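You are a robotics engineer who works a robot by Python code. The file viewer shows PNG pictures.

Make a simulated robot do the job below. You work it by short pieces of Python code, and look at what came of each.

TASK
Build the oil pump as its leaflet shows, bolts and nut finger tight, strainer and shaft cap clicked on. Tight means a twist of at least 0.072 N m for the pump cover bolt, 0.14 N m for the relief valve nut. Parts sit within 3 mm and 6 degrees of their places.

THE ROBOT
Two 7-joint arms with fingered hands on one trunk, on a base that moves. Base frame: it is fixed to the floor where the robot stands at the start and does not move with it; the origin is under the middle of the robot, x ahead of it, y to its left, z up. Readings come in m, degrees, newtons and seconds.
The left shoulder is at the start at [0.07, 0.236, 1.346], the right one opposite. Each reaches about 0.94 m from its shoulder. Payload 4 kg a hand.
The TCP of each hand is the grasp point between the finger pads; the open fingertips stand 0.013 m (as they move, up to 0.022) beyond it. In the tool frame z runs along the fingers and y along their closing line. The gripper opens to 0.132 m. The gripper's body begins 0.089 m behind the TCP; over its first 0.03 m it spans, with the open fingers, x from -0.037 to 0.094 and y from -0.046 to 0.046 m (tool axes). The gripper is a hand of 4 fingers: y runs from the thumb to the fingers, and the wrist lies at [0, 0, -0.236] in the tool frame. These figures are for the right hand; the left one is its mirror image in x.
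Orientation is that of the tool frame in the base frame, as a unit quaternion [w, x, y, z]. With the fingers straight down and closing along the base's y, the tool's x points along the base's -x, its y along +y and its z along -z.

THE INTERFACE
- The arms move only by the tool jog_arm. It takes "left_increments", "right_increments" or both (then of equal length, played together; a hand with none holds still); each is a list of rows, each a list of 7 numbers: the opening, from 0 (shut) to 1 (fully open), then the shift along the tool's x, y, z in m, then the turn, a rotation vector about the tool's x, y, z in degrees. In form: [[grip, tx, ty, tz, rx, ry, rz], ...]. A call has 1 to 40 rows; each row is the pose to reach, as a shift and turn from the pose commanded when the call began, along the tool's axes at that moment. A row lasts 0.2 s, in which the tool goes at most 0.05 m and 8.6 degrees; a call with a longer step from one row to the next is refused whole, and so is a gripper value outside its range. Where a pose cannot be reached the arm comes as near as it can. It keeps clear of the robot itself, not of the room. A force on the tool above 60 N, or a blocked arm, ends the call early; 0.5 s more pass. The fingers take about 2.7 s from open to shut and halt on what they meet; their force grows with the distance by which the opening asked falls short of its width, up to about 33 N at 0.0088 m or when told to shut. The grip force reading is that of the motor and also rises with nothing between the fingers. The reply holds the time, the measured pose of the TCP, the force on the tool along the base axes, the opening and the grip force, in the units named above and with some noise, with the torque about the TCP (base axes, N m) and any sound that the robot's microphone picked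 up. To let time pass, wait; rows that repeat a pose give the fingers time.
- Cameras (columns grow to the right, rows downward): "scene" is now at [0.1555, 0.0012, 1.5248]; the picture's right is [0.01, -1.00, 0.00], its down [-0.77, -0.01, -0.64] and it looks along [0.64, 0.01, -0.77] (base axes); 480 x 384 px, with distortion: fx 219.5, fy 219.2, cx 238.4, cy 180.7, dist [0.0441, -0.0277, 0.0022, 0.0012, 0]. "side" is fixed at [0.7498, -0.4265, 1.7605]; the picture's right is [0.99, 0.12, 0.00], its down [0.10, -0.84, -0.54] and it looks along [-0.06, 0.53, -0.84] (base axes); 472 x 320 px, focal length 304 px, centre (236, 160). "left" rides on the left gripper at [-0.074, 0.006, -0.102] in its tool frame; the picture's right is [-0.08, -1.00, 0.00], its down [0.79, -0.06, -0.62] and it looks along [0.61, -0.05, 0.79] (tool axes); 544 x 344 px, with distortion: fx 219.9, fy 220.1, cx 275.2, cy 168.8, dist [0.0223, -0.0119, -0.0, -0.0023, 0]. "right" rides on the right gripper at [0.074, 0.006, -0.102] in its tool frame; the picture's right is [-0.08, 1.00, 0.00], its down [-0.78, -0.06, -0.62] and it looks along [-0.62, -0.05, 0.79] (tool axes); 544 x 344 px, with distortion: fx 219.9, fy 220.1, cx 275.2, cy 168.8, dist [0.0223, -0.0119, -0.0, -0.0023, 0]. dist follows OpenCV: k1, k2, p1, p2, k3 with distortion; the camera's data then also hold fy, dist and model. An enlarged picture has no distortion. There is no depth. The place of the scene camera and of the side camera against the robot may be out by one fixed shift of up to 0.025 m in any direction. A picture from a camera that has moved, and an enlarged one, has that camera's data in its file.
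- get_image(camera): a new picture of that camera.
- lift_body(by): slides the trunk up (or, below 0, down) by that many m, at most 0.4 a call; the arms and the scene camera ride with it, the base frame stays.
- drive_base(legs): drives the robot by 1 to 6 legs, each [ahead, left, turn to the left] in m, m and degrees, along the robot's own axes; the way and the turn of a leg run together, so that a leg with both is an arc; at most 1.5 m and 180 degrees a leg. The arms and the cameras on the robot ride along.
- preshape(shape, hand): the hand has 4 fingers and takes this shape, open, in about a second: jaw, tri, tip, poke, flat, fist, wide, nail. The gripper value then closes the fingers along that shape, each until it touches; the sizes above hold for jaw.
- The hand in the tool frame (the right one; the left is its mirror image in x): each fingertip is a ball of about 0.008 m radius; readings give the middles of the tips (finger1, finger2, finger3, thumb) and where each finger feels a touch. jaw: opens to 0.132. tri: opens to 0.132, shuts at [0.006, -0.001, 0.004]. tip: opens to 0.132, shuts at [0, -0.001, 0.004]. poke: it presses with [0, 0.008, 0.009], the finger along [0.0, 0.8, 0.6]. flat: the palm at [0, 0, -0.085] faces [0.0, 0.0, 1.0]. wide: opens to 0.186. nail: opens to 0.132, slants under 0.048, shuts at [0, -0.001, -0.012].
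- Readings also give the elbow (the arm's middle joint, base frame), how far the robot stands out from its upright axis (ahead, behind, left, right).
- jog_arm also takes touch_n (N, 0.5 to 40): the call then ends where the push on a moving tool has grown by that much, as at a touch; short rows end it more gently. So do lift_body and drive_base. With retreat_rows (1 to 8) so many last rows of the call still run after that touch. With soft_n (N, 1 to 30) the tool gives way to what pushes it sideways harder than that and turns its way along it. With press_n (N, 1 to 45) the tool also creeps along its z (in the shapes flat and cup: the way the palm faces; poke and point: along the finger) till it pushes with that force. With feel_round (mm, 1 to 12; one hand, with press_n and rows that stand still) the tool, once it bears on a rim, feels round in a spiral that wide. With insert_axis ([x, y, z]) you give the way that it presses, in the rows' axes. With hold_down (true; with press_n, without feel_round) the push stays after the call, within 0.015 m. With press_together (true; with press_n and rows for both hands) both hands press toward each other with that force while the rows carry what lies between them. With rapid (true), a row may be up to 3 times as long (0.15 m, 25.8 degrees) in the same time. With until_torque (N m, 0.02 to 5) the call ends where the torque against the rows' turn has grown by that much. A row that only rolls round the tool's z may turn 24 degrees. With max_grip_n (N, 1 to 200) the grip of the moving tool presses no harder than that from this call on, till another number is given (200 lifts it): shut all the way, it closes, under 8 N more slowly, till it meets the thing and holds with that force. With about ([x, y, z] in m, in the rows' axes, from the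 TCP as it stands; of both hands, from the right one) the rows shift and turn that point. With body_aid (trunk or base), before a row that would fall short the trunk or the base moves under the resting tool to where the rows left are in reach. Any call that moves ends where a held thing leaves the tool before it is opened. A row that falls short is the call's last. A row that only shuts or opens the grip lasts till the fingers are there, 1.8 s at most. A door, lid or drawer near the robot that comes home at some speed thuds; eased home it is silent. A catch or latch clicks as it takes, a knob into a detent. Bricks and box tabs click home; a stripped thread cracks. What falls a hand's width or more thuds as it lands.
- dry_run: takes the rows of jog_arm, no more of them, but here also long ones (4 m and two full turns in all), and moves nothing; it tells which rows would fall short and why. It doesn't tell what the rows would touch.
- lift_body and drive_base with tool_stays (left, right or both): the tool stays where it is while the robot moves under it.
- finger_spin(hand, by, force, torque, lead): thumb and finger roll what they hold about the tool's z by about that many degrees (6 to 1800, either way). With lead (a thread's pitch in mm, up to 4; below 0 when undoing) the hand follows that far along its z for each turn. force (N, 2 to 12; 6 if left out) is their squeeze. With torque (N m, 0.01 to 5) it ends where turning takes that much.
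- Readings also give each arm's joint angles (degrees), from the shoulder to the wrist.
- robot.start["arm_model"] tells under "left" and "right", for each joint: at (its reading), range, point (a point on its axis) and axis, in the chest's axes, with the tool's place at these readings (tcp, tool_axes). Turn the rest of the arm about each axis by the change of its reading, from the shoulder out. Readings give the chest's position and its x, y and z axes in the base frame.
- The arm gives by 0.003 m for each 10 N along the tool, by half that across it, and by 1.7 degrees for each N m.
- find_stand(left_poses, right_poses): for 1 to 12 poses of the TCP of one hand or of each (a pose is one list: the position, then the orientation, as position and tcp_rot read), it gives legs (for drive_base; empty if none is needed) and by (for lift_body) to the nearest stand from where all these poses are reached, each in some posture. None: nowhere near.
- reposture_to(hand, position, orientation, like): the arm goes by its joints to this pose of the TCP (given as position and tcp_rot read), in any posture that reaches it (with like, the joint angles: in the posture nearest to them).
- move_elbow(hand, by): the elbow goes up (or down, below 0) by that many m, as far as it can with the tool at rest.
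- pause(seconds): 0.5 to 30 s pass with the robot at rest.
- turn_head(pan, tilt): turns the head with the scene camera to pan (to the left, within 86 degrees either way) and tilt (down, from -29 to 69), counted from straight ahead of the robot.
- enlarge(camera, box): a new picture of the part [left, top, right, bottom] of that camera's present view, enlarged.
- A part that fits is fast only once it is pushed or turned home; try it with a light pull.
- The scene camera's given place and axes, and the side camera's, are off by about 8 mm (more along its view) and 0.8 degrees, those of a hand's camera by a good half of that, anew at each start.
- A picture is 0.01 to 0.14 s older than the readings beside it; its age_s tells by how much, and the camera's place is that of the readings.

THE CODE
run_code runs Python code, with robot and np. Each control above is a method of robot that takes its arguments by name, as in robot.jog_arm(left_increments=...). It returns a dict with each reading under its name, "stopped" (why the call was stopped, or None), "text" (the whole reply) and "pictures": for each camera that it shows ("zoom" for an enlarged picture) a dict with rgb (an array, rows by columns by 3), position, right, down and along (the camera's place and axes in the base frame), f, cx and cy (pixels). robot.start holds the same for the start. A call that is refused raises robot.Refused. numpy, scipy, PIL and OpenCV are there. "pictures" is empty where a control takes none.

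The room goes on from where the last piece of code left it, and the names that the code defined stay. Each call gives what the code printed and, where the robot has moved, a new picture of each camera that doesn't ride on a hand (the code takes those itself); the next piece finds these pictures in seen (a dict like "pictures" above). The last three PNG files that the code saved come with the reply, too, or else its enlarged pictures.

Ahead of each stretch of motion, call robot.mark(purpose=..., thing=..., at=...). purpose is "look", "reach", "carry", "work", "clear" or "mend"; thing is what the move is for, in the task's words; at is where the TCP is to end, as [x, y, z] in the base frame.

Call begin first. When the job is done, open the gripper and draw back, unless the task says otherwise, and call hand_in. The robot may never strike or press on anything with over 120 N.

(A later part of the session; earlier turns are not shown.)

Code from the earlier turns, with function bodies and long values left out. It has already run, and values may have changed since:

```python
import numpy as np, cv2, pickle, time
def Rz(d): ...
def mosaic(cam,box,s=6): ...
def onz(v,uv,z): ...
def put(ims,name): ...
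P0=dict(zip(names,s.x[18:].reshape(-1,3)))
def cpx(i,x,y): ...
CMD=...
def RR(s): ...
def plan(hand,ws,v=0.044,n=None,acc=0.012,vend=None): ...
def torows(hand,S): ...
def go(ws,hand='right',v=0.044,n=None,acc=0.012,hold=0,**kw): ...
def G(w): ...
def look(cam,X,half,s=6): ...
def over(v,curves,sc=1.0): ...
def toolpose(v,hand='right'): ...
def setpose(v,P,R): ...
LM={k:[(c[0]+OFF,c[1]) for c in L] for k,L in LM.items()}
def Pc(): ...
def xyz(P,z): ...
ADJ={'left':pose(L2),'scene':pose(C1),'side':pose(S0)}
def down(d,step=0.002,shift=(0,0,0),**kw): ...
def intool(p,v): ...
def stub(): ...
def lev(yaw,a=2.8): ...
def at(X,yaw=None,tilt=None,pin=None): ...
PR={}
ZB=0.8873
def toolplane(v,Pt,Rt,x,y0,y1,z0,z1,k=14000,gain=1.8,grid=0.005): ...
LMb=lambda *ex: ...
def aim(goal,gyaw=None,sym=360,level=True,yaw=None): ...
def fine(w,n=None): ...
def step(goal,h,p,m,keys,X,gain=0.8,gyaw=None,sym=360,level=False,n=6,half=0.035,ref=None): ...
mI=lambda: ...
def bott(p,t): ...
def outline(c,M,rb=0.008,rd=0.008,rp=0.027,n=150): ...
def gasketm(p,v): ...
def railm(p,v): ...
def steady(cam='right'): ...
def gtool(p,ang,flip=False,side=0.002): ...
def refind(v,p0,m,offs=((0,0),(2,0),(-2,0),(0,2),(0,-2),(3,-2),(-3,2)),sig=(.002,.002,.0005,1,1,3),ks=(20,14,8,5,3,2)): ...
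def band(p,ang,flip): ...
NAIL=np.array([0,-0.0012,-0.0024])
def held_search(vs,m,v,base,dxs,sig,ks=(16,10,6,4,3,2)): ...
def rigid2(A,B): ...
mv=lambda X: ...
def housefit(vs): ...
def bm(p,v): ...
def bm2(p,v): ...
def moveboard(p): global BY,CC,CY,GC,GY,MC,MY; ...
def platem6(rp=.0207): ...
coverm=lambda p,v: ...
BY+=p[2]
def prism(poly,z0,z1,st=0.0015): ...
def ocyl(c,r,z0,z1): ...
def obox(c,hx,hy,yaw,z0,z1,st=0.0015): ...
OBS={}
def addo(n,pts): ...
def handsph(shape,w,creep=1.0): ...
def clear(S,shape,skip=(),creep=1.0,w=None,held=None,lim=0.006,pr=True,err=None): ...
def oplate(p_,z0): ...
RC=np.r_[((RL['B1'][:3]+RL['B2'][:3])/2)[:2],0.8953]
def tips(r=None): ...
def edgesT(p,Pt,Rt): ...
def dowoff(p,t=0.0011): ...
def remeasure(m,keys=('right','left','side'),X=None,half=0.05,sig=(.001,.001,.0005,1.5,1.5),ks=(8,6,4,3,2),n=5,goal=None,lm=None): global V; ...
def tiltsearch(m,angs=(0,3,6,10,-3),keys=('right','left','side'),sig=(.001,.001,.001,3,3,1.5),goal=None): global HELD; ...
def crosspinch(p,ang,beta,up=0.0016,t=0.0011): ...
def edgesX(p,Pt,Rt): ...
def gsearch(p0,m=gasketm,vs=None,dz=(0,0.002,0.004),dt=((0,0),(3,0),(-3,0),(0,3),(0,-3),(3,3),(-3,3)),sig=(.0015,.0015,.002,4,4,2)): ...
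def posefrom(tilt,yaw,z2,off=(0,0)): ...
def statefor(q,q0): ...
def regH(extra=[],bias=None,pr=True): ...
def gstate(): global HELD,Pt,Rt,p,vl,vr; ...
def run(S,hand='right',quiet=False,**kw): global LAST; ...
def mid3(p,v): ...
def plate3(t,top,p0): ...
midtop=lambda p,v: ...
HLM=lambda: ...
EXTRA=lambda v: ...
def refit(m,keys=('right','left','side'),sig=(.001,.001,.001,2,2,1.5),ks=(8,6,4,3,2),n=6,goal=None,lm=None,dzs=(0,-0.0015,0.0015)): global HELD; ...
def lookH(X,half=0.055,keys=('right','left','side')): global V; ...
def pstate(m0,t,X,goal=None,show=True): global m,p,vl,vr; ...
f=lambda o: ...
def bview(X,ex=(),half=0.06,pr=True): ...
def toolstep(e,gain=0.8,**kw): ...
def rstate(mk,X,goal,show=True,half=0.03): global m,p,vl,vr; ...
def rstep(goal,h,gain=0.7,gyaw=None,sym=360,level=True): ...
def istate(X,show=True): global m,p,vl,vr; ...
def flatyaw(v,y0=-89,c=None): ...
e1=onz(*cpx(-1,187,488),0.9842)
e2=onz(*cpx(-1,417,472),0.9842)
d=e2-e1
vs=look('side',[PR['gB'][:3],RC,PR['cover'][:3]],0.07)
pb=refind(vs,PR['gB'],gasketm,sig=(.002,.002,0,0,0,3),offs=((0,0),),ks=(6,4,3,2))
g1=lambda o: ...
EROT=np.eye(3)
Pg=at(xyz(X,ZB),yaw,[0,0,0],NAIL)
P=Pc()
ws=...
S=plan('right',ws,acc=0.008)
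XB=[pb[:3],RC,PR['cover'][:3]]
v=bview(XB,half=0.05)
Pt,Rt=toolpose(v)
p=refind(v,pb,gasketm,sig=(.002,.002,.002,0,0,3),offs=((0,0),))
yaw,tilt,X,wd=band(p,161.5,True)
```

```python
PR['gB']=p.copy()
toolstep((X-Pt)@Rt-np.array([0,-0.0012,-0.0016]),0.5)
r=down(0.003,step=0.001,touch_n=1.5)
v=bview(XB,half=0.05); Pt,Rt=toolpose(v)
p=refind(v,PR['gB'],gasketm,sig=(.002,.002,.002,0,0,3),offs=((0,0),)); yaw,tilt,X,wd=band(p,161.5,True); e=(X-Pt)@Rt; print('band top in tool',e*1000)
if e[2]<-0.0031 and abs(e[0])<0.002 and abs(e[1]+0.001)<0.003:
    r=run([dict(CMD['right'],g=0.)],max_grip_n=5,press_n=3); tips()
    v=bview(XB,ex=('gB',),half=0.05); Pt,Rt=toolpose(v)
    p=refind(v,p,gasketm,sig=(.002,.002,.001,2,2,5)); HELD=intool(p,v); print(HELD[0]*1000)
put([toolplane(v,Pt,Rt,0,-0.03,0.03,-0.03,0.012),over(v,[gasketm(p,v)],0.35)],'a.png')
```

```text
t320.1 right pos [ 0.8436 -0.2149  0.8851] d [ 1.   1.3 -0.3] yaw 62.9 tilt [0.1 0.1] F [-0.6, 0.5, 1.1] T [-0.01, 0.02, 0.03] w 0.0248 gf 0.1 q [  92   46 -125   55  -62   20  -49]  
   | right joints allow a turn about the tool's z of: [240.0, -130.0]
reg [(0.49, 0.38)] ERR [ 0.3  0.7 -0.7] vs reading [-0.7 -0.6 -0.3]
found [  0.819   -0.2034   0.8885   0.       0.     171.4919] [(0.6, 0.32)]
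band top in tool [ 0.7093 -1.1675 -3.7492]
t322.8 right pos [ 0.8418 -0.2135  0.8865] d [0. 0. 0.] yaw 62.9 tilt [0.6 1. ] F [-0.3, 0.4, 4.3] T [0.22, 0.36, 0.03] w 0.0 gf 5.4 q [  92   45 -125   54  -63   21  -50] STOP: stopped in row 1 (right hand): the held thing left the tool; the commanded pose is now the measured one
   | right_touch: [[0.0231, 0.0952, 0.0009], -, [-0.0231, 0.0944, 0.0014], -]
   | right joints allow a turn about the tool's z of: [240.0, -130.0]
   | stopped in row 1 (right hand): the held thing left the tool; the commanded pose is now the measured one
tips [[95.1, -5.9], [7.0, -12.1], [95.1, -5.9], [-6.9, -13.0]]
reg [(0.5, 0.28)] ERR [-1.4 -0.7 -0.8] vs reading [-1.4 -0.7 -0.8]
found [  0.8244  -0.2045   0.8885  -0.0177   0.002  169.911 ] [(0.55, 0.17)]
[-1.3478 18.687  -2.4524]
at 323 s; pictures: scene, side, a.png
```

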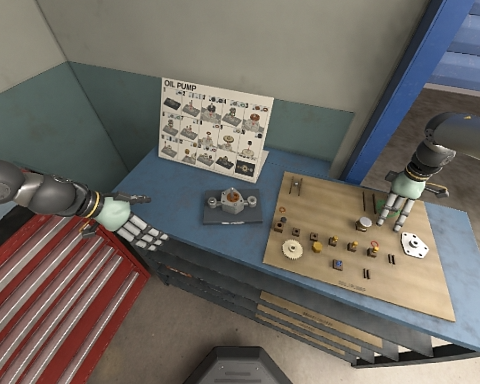

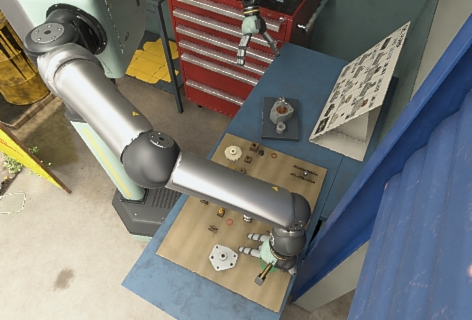

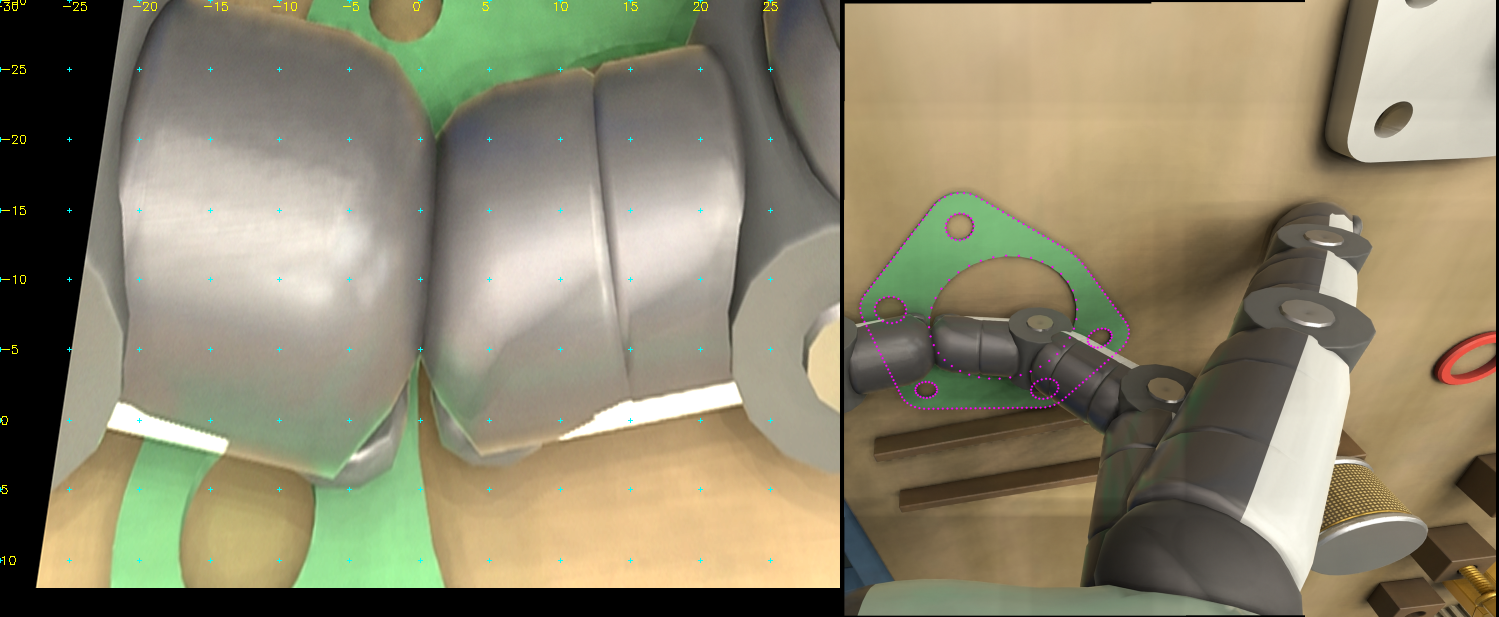

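```python
PR['gB']=np.r_[p[:2],0.8884,0,0,p[5]]
va=mosaic('right',[0,0,544,344],2.5); va['adj']=v['adj'].copy()
vs=look('side',[[0.92,-0.25,0.93]],0.16); setpose(vs,*ADJ['side'])
vc=look('scene',[[0.92,-0.25,0.95]],0.2); setpose(vc,*ADJ['scene'])
W=OBS['wall'].data; print(W.min(0),W.max(0),(W@Rz(BY)[:,0]).min(),(W@Rz(BY)[:,1]).min(),(W@Rz(BY)[:,1]).max())
Wn=W[(W@Rz(BY)[:,0])<(W@Rz(BY)[:,0]).min()+0.001][::7]
put([over(va,[],0.8)],'a.png'); put([over(vs,[Wn],0.8),over(vc,[Wn],1.0)],'b.png')
```

```text
[ 0.8845 -0.3336  0.88  ] [ 0.9968 -0.0359  1.198 ] 0.9436692878217886 -0.0560611973375342 0.26149100745328996
at 323 s; pictures: a.png, b.png
```

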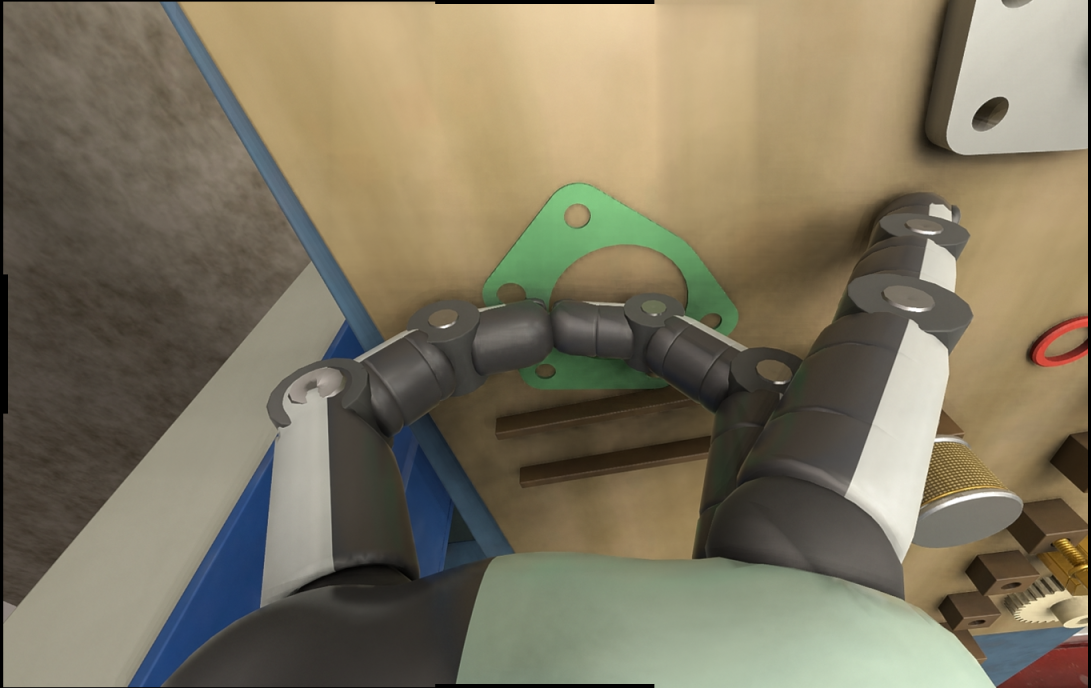

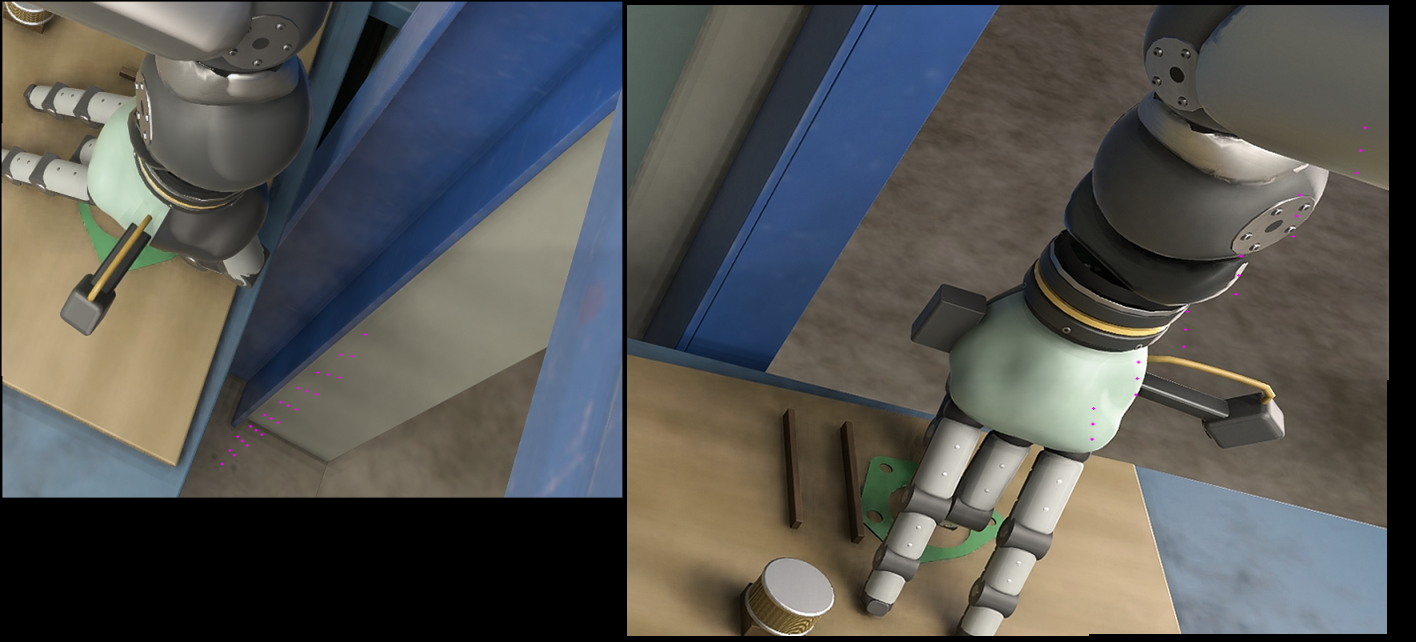

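```python
for uv in ((234,424),(246,380),(255,422),(326,460)): X_=onz(vs,np.array(uv)/0.8,0); print(uv,X_,'u',X_@Rz(BY)[:,0],'v',X_@Rz(BY)[:,1])
print('pinch v',Pc()@Rz(BY)[:,1]); stub()
```

```text
(234, 424) [ 1.0213 -0.1905  0.    ] u 1.0318135695153448 v 0.12120422593599448
(246, 380) [ 1.0333 -0.1441  0.    ] u 1.0295243342604978 v 0.16901047892722498
(255, 422) [ 1.0441 -0.1856  0.    ] u 1.0521397516245241 v 0.1325928720166388
(326, 460) [ 1.1211 -0.2138  0.    ] u 1.134060696508831 v 0.12856881883631338
pinch v 0.04593612404986195
at 323 s; pictures: a.png
```

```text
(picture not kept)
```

```python
addo('wall',OBS['wall'].data+Rz(BY)@[0.05,0,0])
yaw,tilt,X,wd=band(PR['gB'],163,True); tl=lev(yaw,2.2); print(yaw,wd)
ERR=np.array([-0.001,-0.0005,-0.0008])
Pg=at(xyz(X,ZB),yaw,tl,NAIL); s=CMD['right']; P=s['P']
robot.mark(purpose='mend',thing='gasket',at=[float(x) for x in Pg])
S=[dict(P=P+[0,0,0.004],yaw=s['yaw'],tilt=s['tilt'],g=G(0.010)),dict(P=(P+Pg)/2+[0,0,0.006],yaw=yaw,tilt=(s['tilt']+tl)/2,g=G(0.02)),dict(P=Pg+[0,0,0.005],yaw=yaw,tilt=tl,g=G(0.028)),dict(P=Pg+[0,0,0.003],yaw=yaw,tilt=tl,g=G(0.028)),dict(P=Pg+[0,0,0.002],yaw=yaw,tilt=tl,g=G(0.028))]
r=run(S,quiet=True)
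v=bview(XB,ex=('gB',),half=0.05); Pt,Rt=toolpose(v)
p=refind(v,PR['gB'],gasketm,sig=(.002,.002,.002,0,0,3),offs=((0,0),)); yaw,tilt,X,wd=band(p,163,True); e=(X-Pt)@Rt; print('band top in tool',e*1000)
if abs(e[0])<0.002 and abs(e[1]+0.001)<0.003:
    s=CMD['right']; r=run([s]*7,press_n=3); CMD['right']['P'][2]=r['right_position'][2]-0.001; tips()
v=bview(XB,ex=('gB',),half=0.05); Pt,Rt=toolpose(v)
p=refind(v,PR['gB'],gasketm,sig=(.002,.002,.002,0,0,3),offs=((0,0),)); yaw,tilt,X,wd=band(p,163,True); e=(X-Pt)@Rt; print('band top in tool',e*1000)
put([toolplane(v,Pt,Rt,0,-0.03,0.03,-0.03,0.012),over(v,[gasketm(p,v)],0.35)],'a.png')
```

```text
62.91095909724169 0.017396935470026537
reg [(0.5, 0.21)] ERR [-0.3 -0.9 -1.9] vs reading [-0.5 -0.4  0.1]
found [  0.8246  -0.2046   0.8889   0.       0.     169.9781] [(0.63, 0.15)]
band top in tool [-0.0084 -0.6257 -3.0895]
t325.9 right pos [ 0.85   -0.2178  0.8843] d [ 1.2 -1.1 -3.4] yaw 62.9 tilt [0.4 1.1] F [1.4, 0.2, 2.8] T [-0.03, -0.05, -0.02] w 0.0282 gf 0.1 q [  91   43 -126   49  -63   23  -51]  
   | left_mean force: [0.29, 0.12, 0.02]
   | right_mean force: [-0.02, -0.71, 2.67]
   | right_touch: [-, -, -, [-0.0006, -0.0234, -0.0032]]
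   | right joints allow a turn about the tool's z of: [250.0, -130.0]
tips [[102.3, -11.8], [22.1, -10.3], [103.0, -13.2], [-23.1, -13.2]]
reg [(0.42, 0.32)] ERR [ 0.5 -1.2  0.9] vs reading [-0.7 -0.1 -0.1]
found [  0.8244  -0.2045   0.8885   0.       0.     169.8483] [(0.63, 0.17)]
band top in tool [ 0.1356  0.4739 -4.2544]
at 326 s; pictures: scene, side, a.png
```

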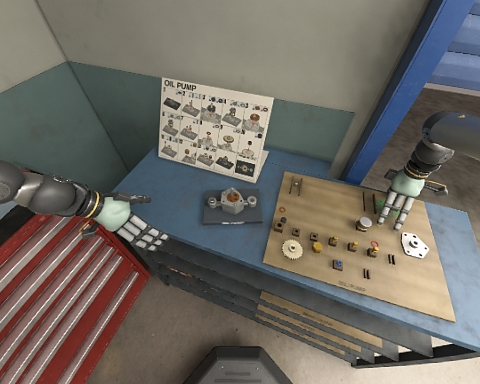

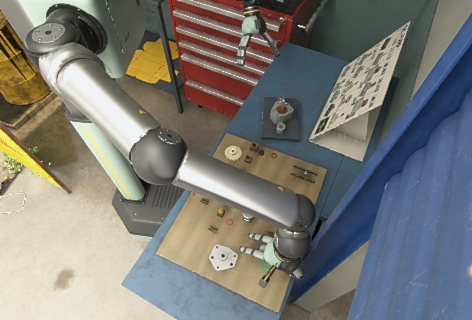

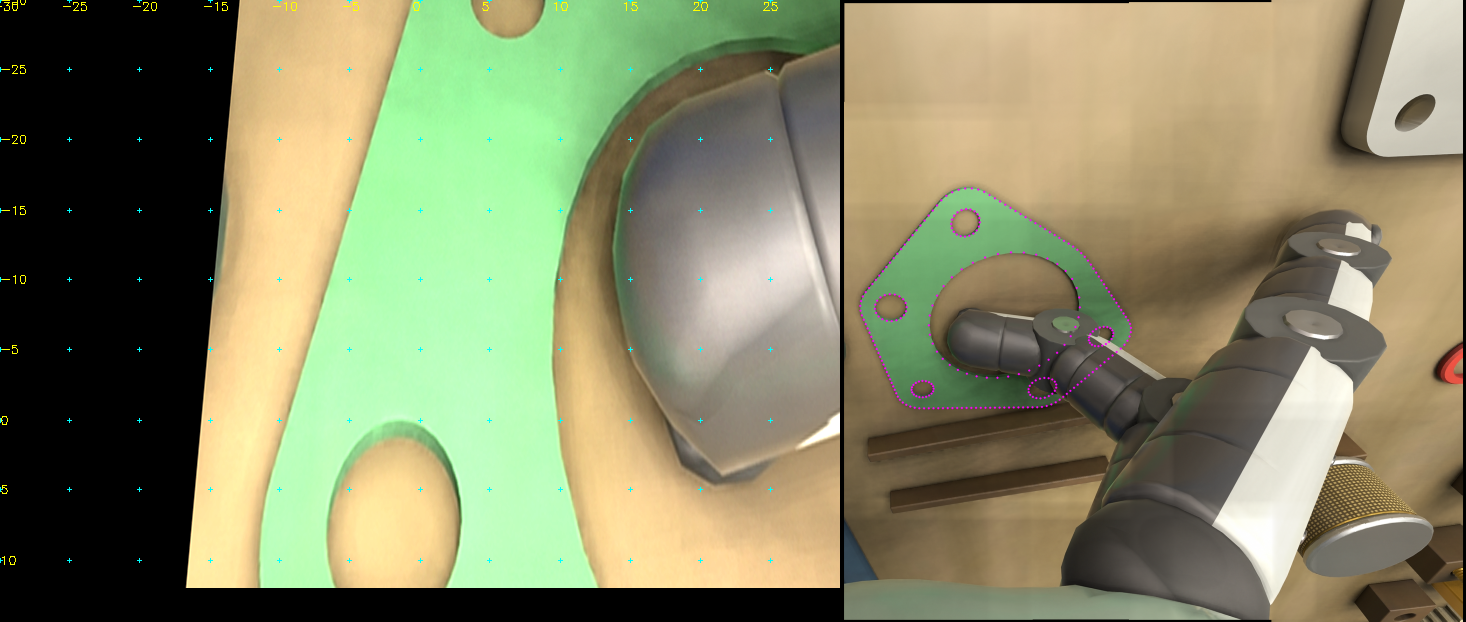

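```python
r=run([dict(CMD['right'],g=0.)],max_grip_n=5,press_n=3); tips()
XB=[PR['gB'][:3],PR['gB'][:3]+[0.04,-0.02,0],RC,PR['cover'][:3]]
v=bview(XB,ex=('gB',),half=0.05); Pt,Rt=toolpose(v)
p=refind(v,p,gasketm,sig=(.002,.002,.001,2,2,5)); HELD=intool(p,v); print(HELD[0]*1000)
put([toolplane(v,Pt,Rt,0,-0.03,0.03,-0.03,0.012),over(v,[gasketm(p,v)],0.35)],'a.png')
```

```text
t327.0 right pos [ 0.8501 -0.2158  0.8852] d [1.3 0.9 1.9] yaw 62.9 tilt [0.4 1.1] F [-0.3, 0.2, 3.1] T [0.0, 0.01, 0.0] w 0.0122 gf 5.3 q [  90   43 -126   49  -63   24  -51]  
   | right_touch: [-, [0.0009, 0.0089, -0.0026], -, [0.0028, -0.0162, -0.0031]]
   | right joints allow a turn about the tool's z of: [250.0, -130.0]
tips [[102.3, -11.8], [12.9, -10.4], [103.0, -13.2], [-17.8, -11.6]]
reg [(0.45, 0.22)] ERR [ 0.7 -0.6  1.3] vs reading [-0.7 -1.5 -0.6]
found [  0.8273  -0.2046   0.8885  -0.004    0.1019 168.8708] [(0.64, 0.14)]
[-1.1807 25.538  -3.3798]
at 327 s; pictures: scene, side, a.png
```

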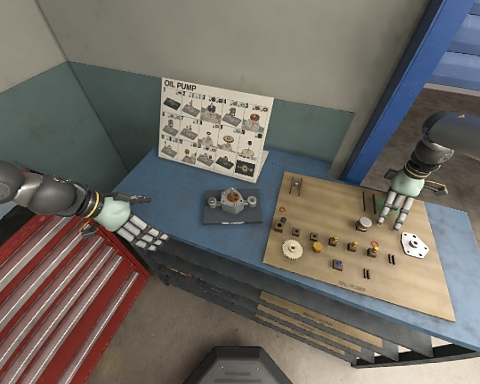

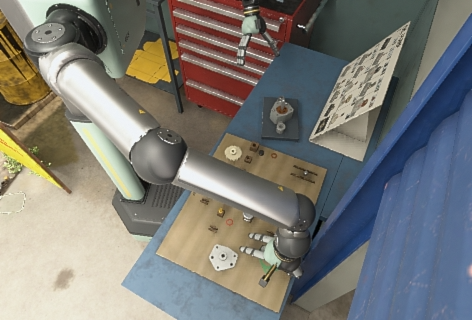

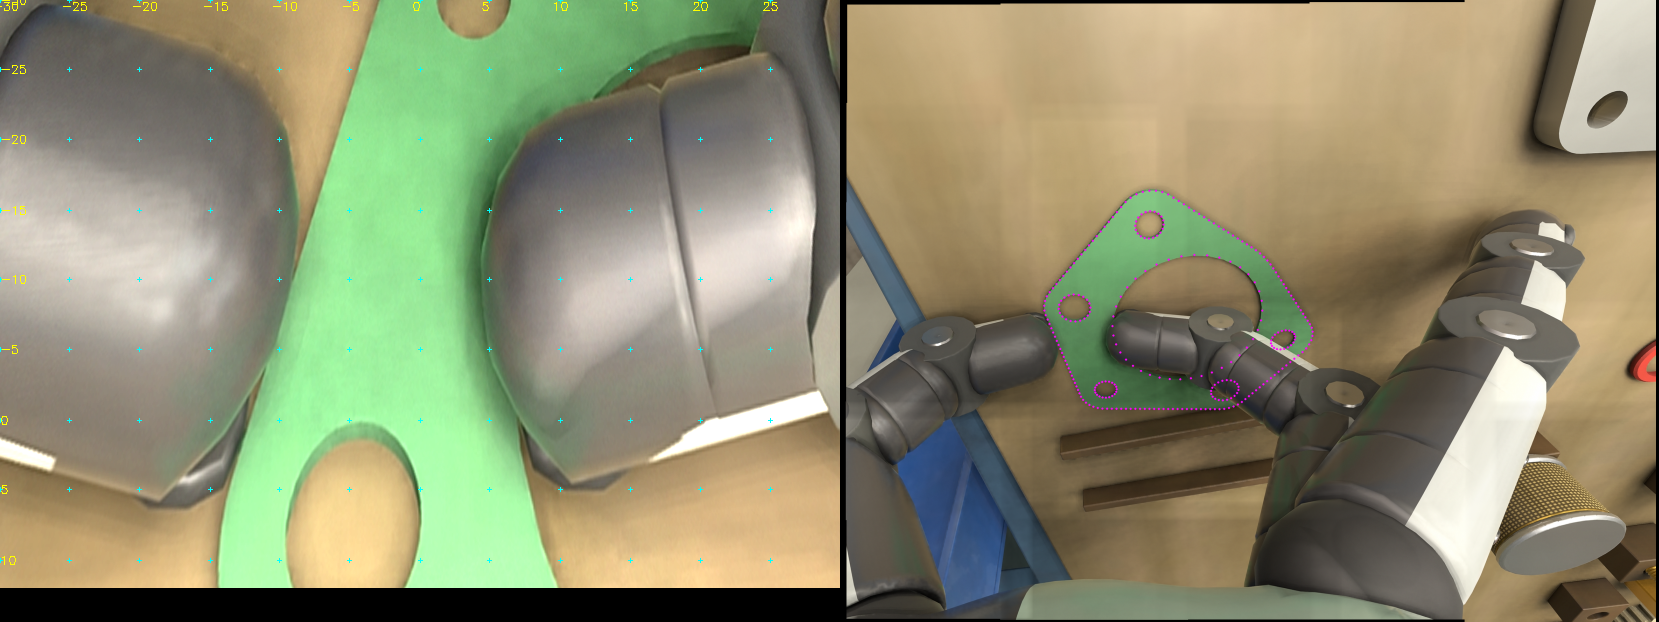

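```python
robot.mark(purpose='carry',thing='gasket',at=[0.862,-0.18,0.894])
LM.pop('gB',None)
s=CMD['right']; S=[dict(s,P=s['P']+[0,0,z]) for z in (0.003,0.008,0.016,0.024,0.032,0.038,0.041)]
r=run(S); tips()
v=bview([XB[0]+[0,0,0.04],XB[1]+[0,0,0.04],RC,PR['cover'][:3],P0['str']],half=0.05); Pt,Rt=toolpose(v)
p=held_search([v],gasketm,v,HELD,[(0,0,0),(0,0,-1.5),(0,0,0,4,0,0),(0,0,0,-4,0,0),(0,0,0,0,0,6),(0,0,0,0,0,-6)],(.002,.002,.002,5,5,5)); HELD=intool(p,v); print(HELD[0]*1000)
put([toolplane(v,Pt,Rt,0,-0.03,0.03,-0.03,0.012),over(v,[gasketm(p,v)]+LMb(),0.35)],'a.png')
```

```text
t328.9 right pos [ 0.8495 -0.2153  0.9259] d [0.7 1.4 1.6] yaw 63.0 tilt [0.6 1.2] F [-0.3, -0.4, -0.1] T [0.0, 0.0, -0.01] w 0.0114 gf 3.6 q [  96   45 -126   53  -67   22  -52]  
   | right_touch: [-, [0.0043, 0.007, -0.0029], -, [0.0065, -0.0118, -0.0045]]
   | right joints allow a turn about the tool's z of: [240.0, -130.0]
tips [[94.5, -5.5], [12.9, -10.3], [94.0, -5.0], [-18.2, -13.0]]
reg [(0.51, 0.2)] ERR [-0.5  0.3 -0.4] vs reading [-1.3 -1.1 -2. ]
found [  0.8265  -0.2038   0.9285   0.3224   0.7739 168.3829] [(0.57, 0.14)]
[-1.3334 25.212  -4.0252]
at 329 s; pictures: scene, side, a.png
```

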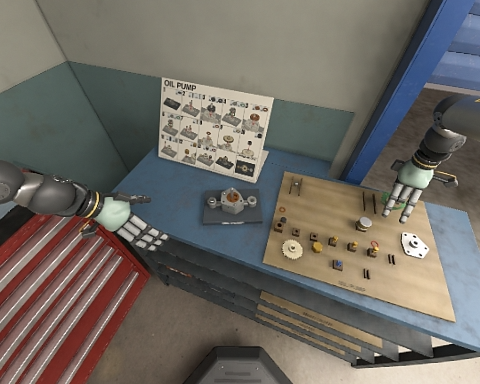

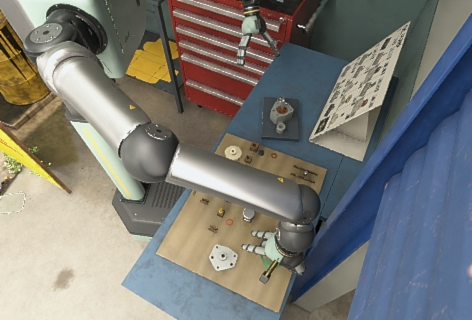

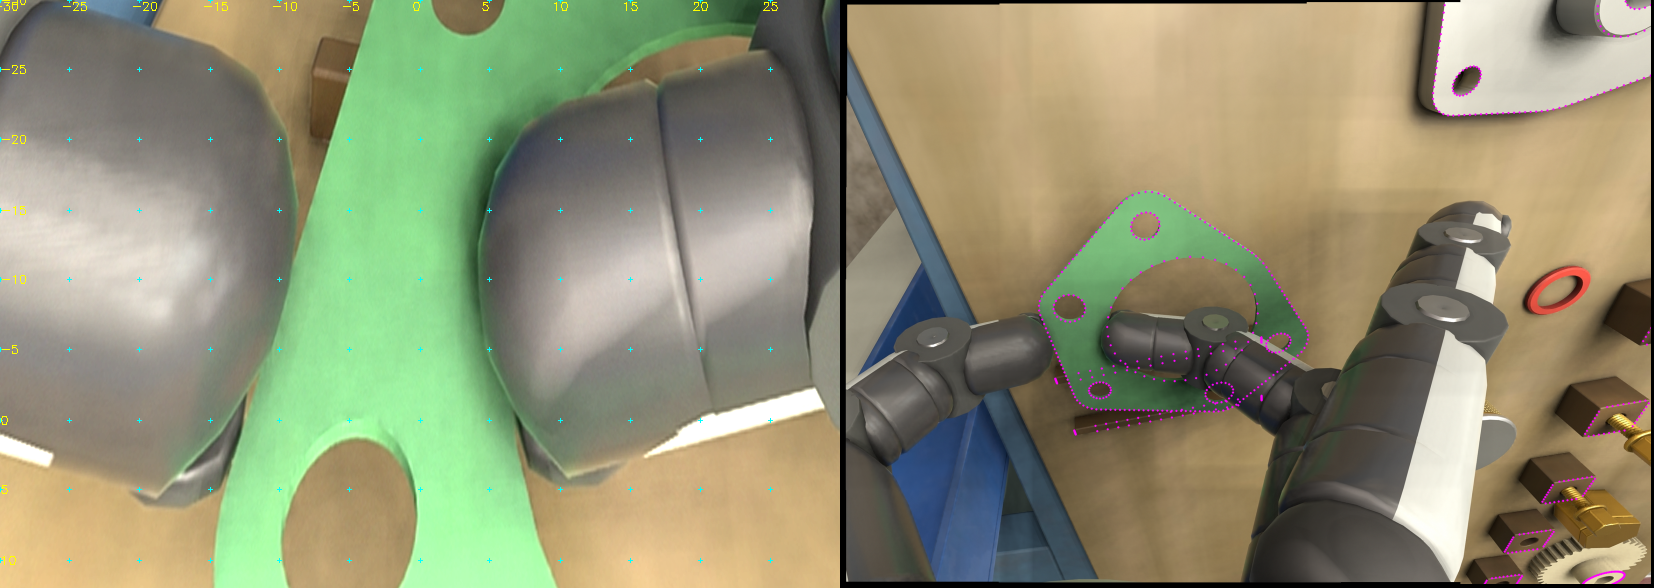

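```python
C=RC.copy(); gy=131
ERR=np.array([-0.0008,0.0005,-0.0005])
w=aim(C+[0,0,0.0011],gy); y_=w['yaw']; t_=w['tilt']+lev(y_,2.2)
Rn=RR(dict(yaw=y_,tilt=t_)); Pn=C+[0,0,0.0011+0.0012]-EROT@Rn@HELD[0]-ERR
print(y_,t_,Pn)
ws=[dict(P=xyz(Pn,0.925),yaw=y_,tilt=t_,b=0.015),dict(P=Pn+[0,0,0.008])]
S=plan('right',ws,acc=0.006,v=0.032)
hp=(gasketm(np.zeros(6),None)[0]@HELD[1].T+HELD[0])[::4]
o=clear(S,'nail',w=0.011,held=hp,lim=0.015)
assert min([d for (a,b),(d,i) in o.items() if not a.startswith('rail')]+[1])>0.008
r=run(S); tips()
XR=[C,P0['str'],PR['cover'][:3]]
v=bview(XR); Pt,Rt=toolpose(v)
p=held_search([v],gasketm,v,HELD,[(0,0,0),(0,0,0,3,0,0),(0,0,0,-3,0,0)],(.002,.002,.002,5,5,4)); HELD=intool(p,v); print(HELD[0]*1000,(p[:3]-C)*1000)
put([over(v,[gasketm(p,v)]+LMb(),0.4)],'a.png')
```

```text
25.52805380218942 [3.2444 1.477  0.0013] [ 0.8593 -0.1769  0.8928]
clearance: railB1/idle 5.7 @11.0, railB2/finger 8.6 @11.0, railB2/held 8.8 @11.0, railB1/held 10.1 @11.0, railB2/thumb 10.9 @11.0, str/idle 12.7 @10.8 | rows 11
t331.5 right pos [ 0.8594 -0.1761  0.9011] d [0.1 0.8 0.3] yaw 25.5 tilt [2.9 0.7] F [0.0, 0.8, 0.0] T [0.02, -0.01, 0.02] w 0.0114 gf 2.9 q [  88   43 -114   51  -70   17  -15]  
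   | right_touch: [-, [0.0042, 0.0074, -0.0034], -, [0.0062, -0.0128, -0.0041]]
   | right joints allow a turn about the tool's z of: [200.0, -170.0]
tips [[94.5, -5.5], [12.9, -10.3], [94.7, -5.0], [-18.2, -13.0]]
reg [(0.29, 0.19)] ERR [ 0.3 -0.4 -1.3] vs reading [ 0.2 -1.2 -1.6]
found [  0.85    -0.1543   0.9043   2.7898  -0.3962 130.9497] [(0.49, 0.28)]
[-1.2942 25.1194 -3.5237] [ 1.0914 -0.9825  8.9796]
at 331 s; pictures: scene, side, a.png
```

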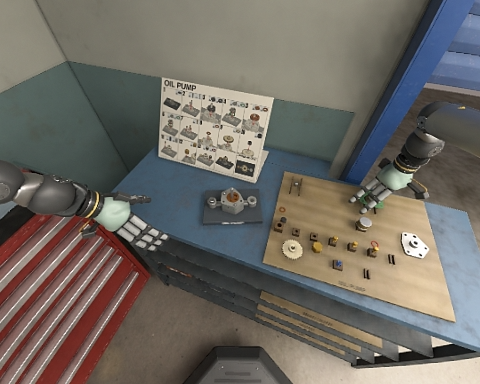

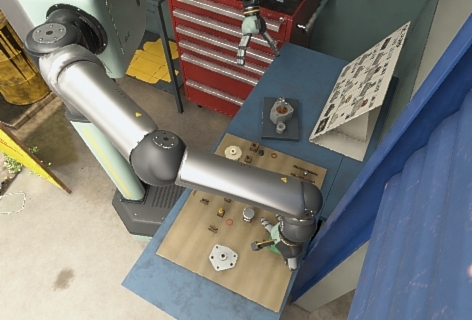

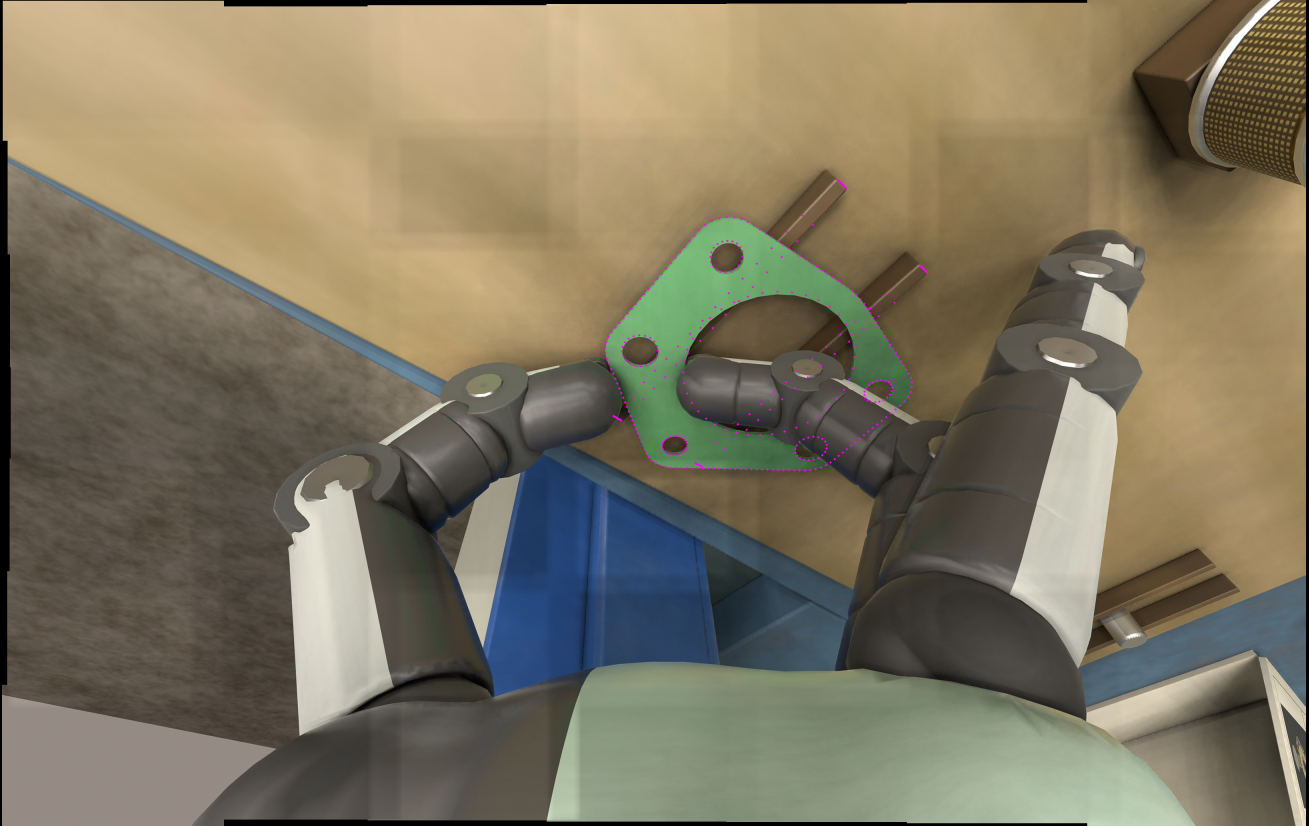

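```python
w=aim(C+[0,0,0.0011],gy); y_=w['yaw']; t_=w['tilt']+lev(y_,0.8)
Rn=RR(dict(yaw=y_,tilt=t_)); Pn=C+[0,0,0.0011+0.0004]-EROT@Rn@HELD[0]-ERR; d=Pn-Pc(); Pn=Pc()+d*[0.5,0.5,1]
print(d*1000,t_)
r=go(dict(P=Pn,yaw=y_,tilt=t_),acc=0.002,v=0.003,touch_n=2,quiet=True)
v=bview(XR); Pt,Rt=toolpose(v)
p=held_search([v],gasketm,v,HELD,[(0,0,0)],(.002,.002,.002,5,5,4)); HELD=intool(p,v); print(HELD[0]*1000,(p[:3]-C)*1000)
if (p[2]-C[2])<0.0033:
    s=CMD['right']; P=s['P']
    r=run([dict(s,g=G(0.025)),dict(s,g=G(0.025),P=P+[0,0,0.004]),dict(s,g=G(0.025),P=P+[0,0,0.013]),dict(s,g=G(0.025),P=P+[0,0,0.022]),dict(s,g=G(0.025),P=P+[0,0,0.027])])
    v=bview(XR); pg=refind(v,np.r_[p[:2],0.8962,0,0,p[5]],gasketm,sig=(.002,.002,.001,2,2,3)); print((pg[:3]-RC)@Rz(BY)*1000)
    put([over(v,[gasketm(pg,v)]+LMb(),0.4)],'a.png')
else: stub()
```

```text
[-1.1421  0.8246 -6.7698] [ 1.1747  2.2182 -0.0459]
reg [(0.33, 0.29)] ERR [ 0.1 -1.  -1.8] vs reading [ 0.3  0.1 -0.8]
found [  0.8492  -0.1544   0.8966   1.027    0.0534 130.9243] [(0.48, 0.31)]
[-1.2528 25.0847 -3.7063] [ 0.3478 -1.0628  1.2515]
t334.9 right pos [ 0.8595 -0.1774  0.9218] d [ 0.8 -0.9  0.7] yaw 25.7 tilt [0.9 1.3] F [0.7, -0.2, 0.3] T [0.0, -0.07, 0.01] w 0.0249 gf 0.0 q [  91   44 -114   53  -73   15  -14]  
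   | right joints allow a turn about the tool's z of: [190.0, -170.0]
reg [(0.36, 0.38)] ERR [ 0.1 -0.9 -0.7] vs reading [-0.7 -0.1 -1.4]
found [  0.8494  -0.1543   0.8963   0.1395   0.1789 130.9562] [(0.55, 0.14)]
[ 0.8173 -0.7735  0.9668]
at 335 s; pictures: scene, side, a.png
```

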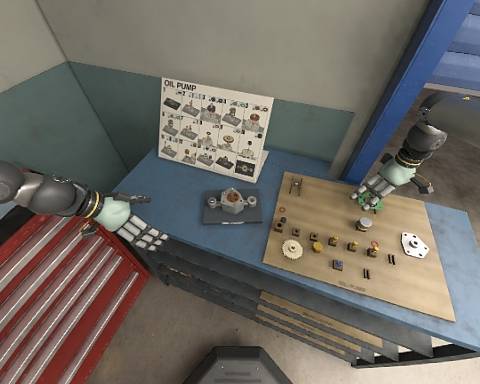

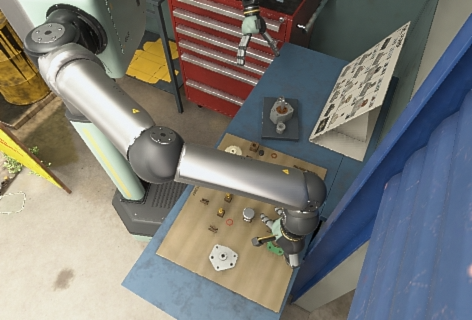

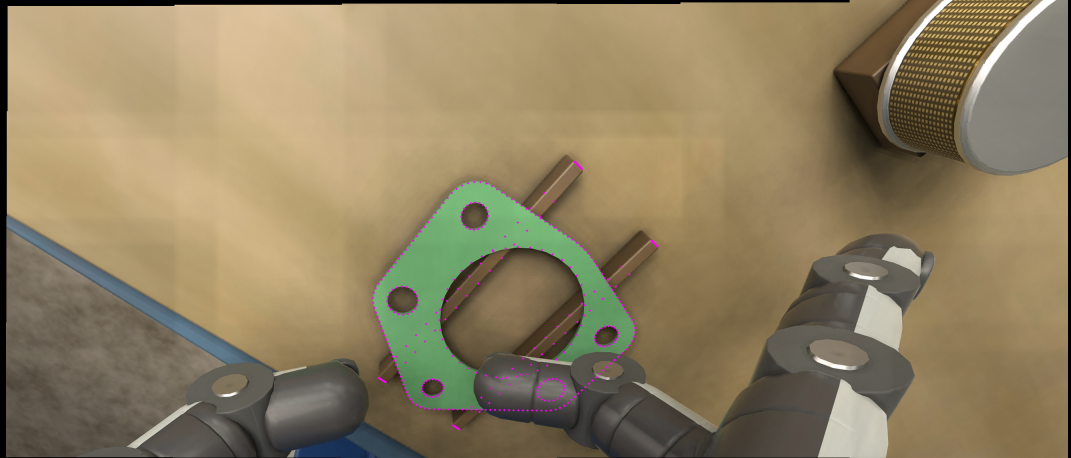

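```python
r=robot.preshape(shape='tip',hand='right'); LAST=r; CMD['right']['g']=1.0
pg=np.r_[pg[:2],0.8962,0,0,pg[5]]; yw,tl,X,wd=gtool(pg,123.5,True,side=-0.001); tl=lev(yw,0.6); print(yw,wd)
ERR=np.array([-0.0003,-0.0003,-0.001]); EROT=np.eye(3)
Pg=at(X,yw,tl,np.array([0,-0.0005,0.0044])); addo('gB',oplate(pg,0.8953))
ws=[dict(P=xyz(Pg,0.92),yaw=yw+3,tilt=tl,g=G(0.090),b=0.008),dict(P=Pg+[0,0,0.011],yaw=yw,g=G(0.084))]
S=plan('right',ws,acc=0.007); S+=[dict(S[-1],P=Pg+[0,0,z]) for z in (0.008,0.005,0.003)]; clear(S,'tip',creep=0,lim=0.008)
robot.mark(purpose='reach',thing='gasket',at=[float(x) for x in Pg])
r=run(S); tips()
v=bview(XR); Pt,Rt=toolpose(v)
p=refind(v,pg,gasketm,sig=(.002,.002,.002,1,1,3),offs=((0,0),)); X=gtool(p,123.5,True,side=-0.001)[2]; e=(X-Pt)@Rt; print('pinch middle in tool',e*1000)
put([over(v,[gasketm(p,v)]+LMb(),0.4)],'a.png')
```

```text
-15.543800074866313 0.07335277669011042
clearance: gB/thumb 4.2 @15.0, gB/finger 5.4 @15.0 | rows 15
t339.4 right pos [ 0.8511 -0.1524  0.9038] d [ 0.   0.6 -0.8] yaw -15.2 tilt [ 0.3 -0.4] F [-0.5, 0.0, 0.4] T [-0.01, 0.01, 0.01] w 0.0831 gf 0.0 q [  86   47 -104   61  -73    6   30]  
   | right joints allow a turn about the tool's z of: [150.0, -220.0]
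tips [[101.7, -11.0], [49.0, 5.2], [100.7, -8.9], [-51.9, 3.1]]
reg [(0.53, 0.3)] ERR [ 0.  -0.  -1.4] vs reading [ 0.  -0.6 -0.6]
found [  0.8492  -0.1542   0.8966   0.223    0.0709 130.8892] [(0.72, 0.17)]
pinch middle in tool [ 0.5376 -0.8155  6.5364]
at 339 s; pictures: scene, side, a.png
```

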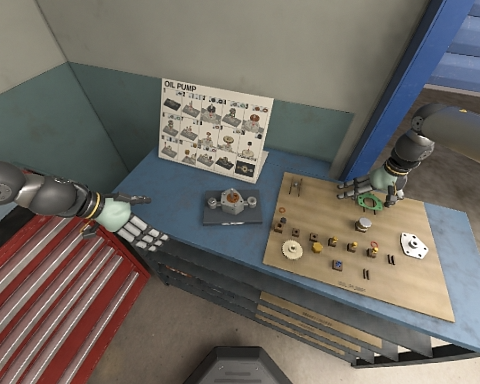

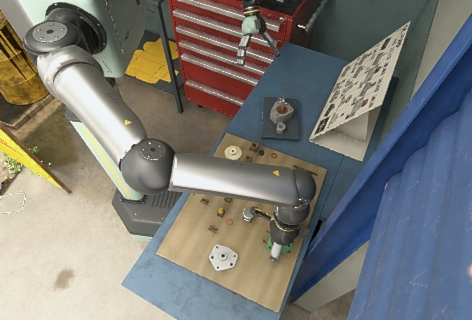

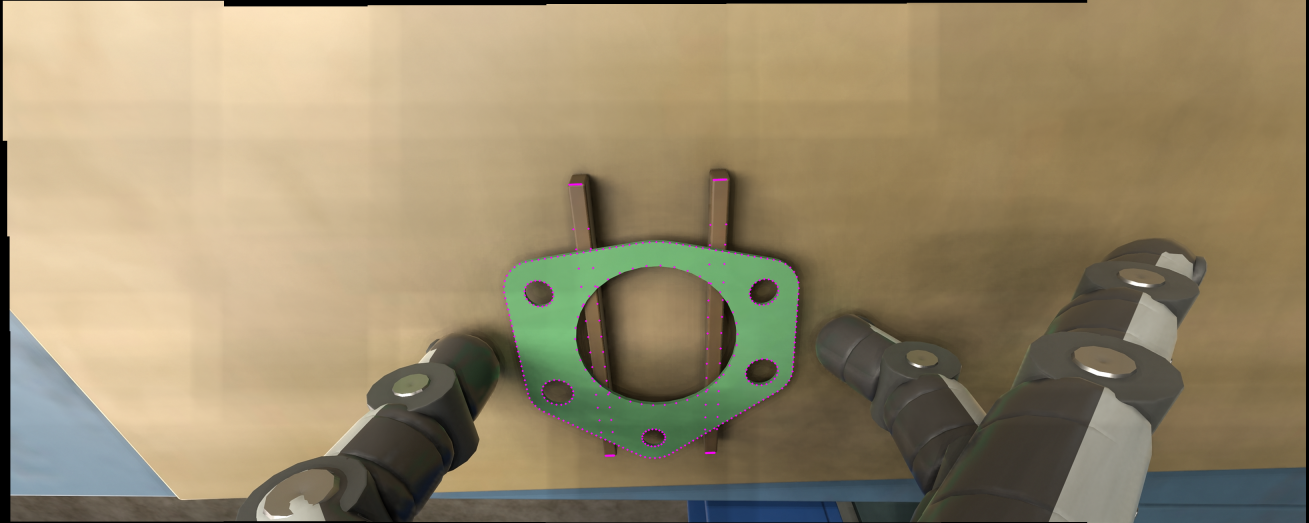

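```python
s=CMD['right']; P=s['P']
S=[dict(s,P=P-[0,0,0.0008],g=G(0.080)),dict(s,P=P-[0,0,0.0016],g=G(0.076)),dict(s,P=P-[0,0,0.0023],g=G(0.076)),dict(s,P=P-[0,0,0.0025],g=G(0.076))]
r=run(S,max_grip_n=3); tips()
v=bview(XR); Pt,Rt=toolpose(v)
p=refind(v,pg,gasketm,sig=(.002,.002,.002,1,1,3),offs=((0,0),)); edgesT(p,Pt,Rt); stub()
```

```text
t340.9 right pos [ 0.8514 -0.1521  0.9018] d [ 0.3  0.9 -0.3] yaw -15.3 tilt [ 0.3 -0.5] F [-1.2, 0.1, -0.2] T [-0.02, -0.03, -0.04] w 0.0756 gf 0.0 q [  85   47 -104   61  -73    6   30]  
   | right joints allow a turn about the tool's z of: [150.0, -220.0]
tips [[100.8, -9.6], [45.4, 4.8], [102.4, -11.6], [-48.8, 2.9]]
reg [(0.47, 0.53)] ERR [ 0.1  0.5 -0.7] vs reading [-0.2 -0.4 -0.4]
found [  0.8492  -0.1542   0.8967   0.1268   0.001  131.0259] [(0.73, 0.18)]
top edges in tool [  3.7 -37.8   4.4] [ 3.4 35.3  4.9]
at 341 s; pictures: scene, side, a.png
```

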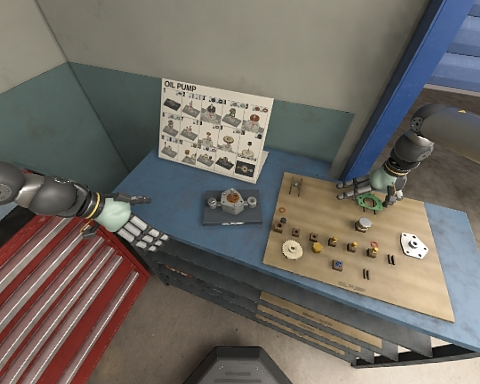

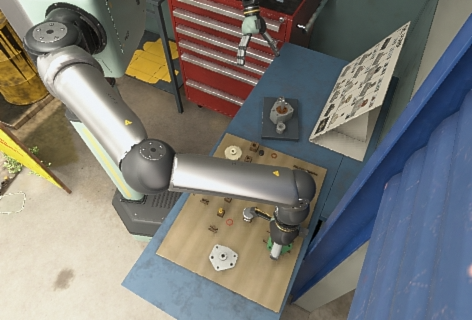

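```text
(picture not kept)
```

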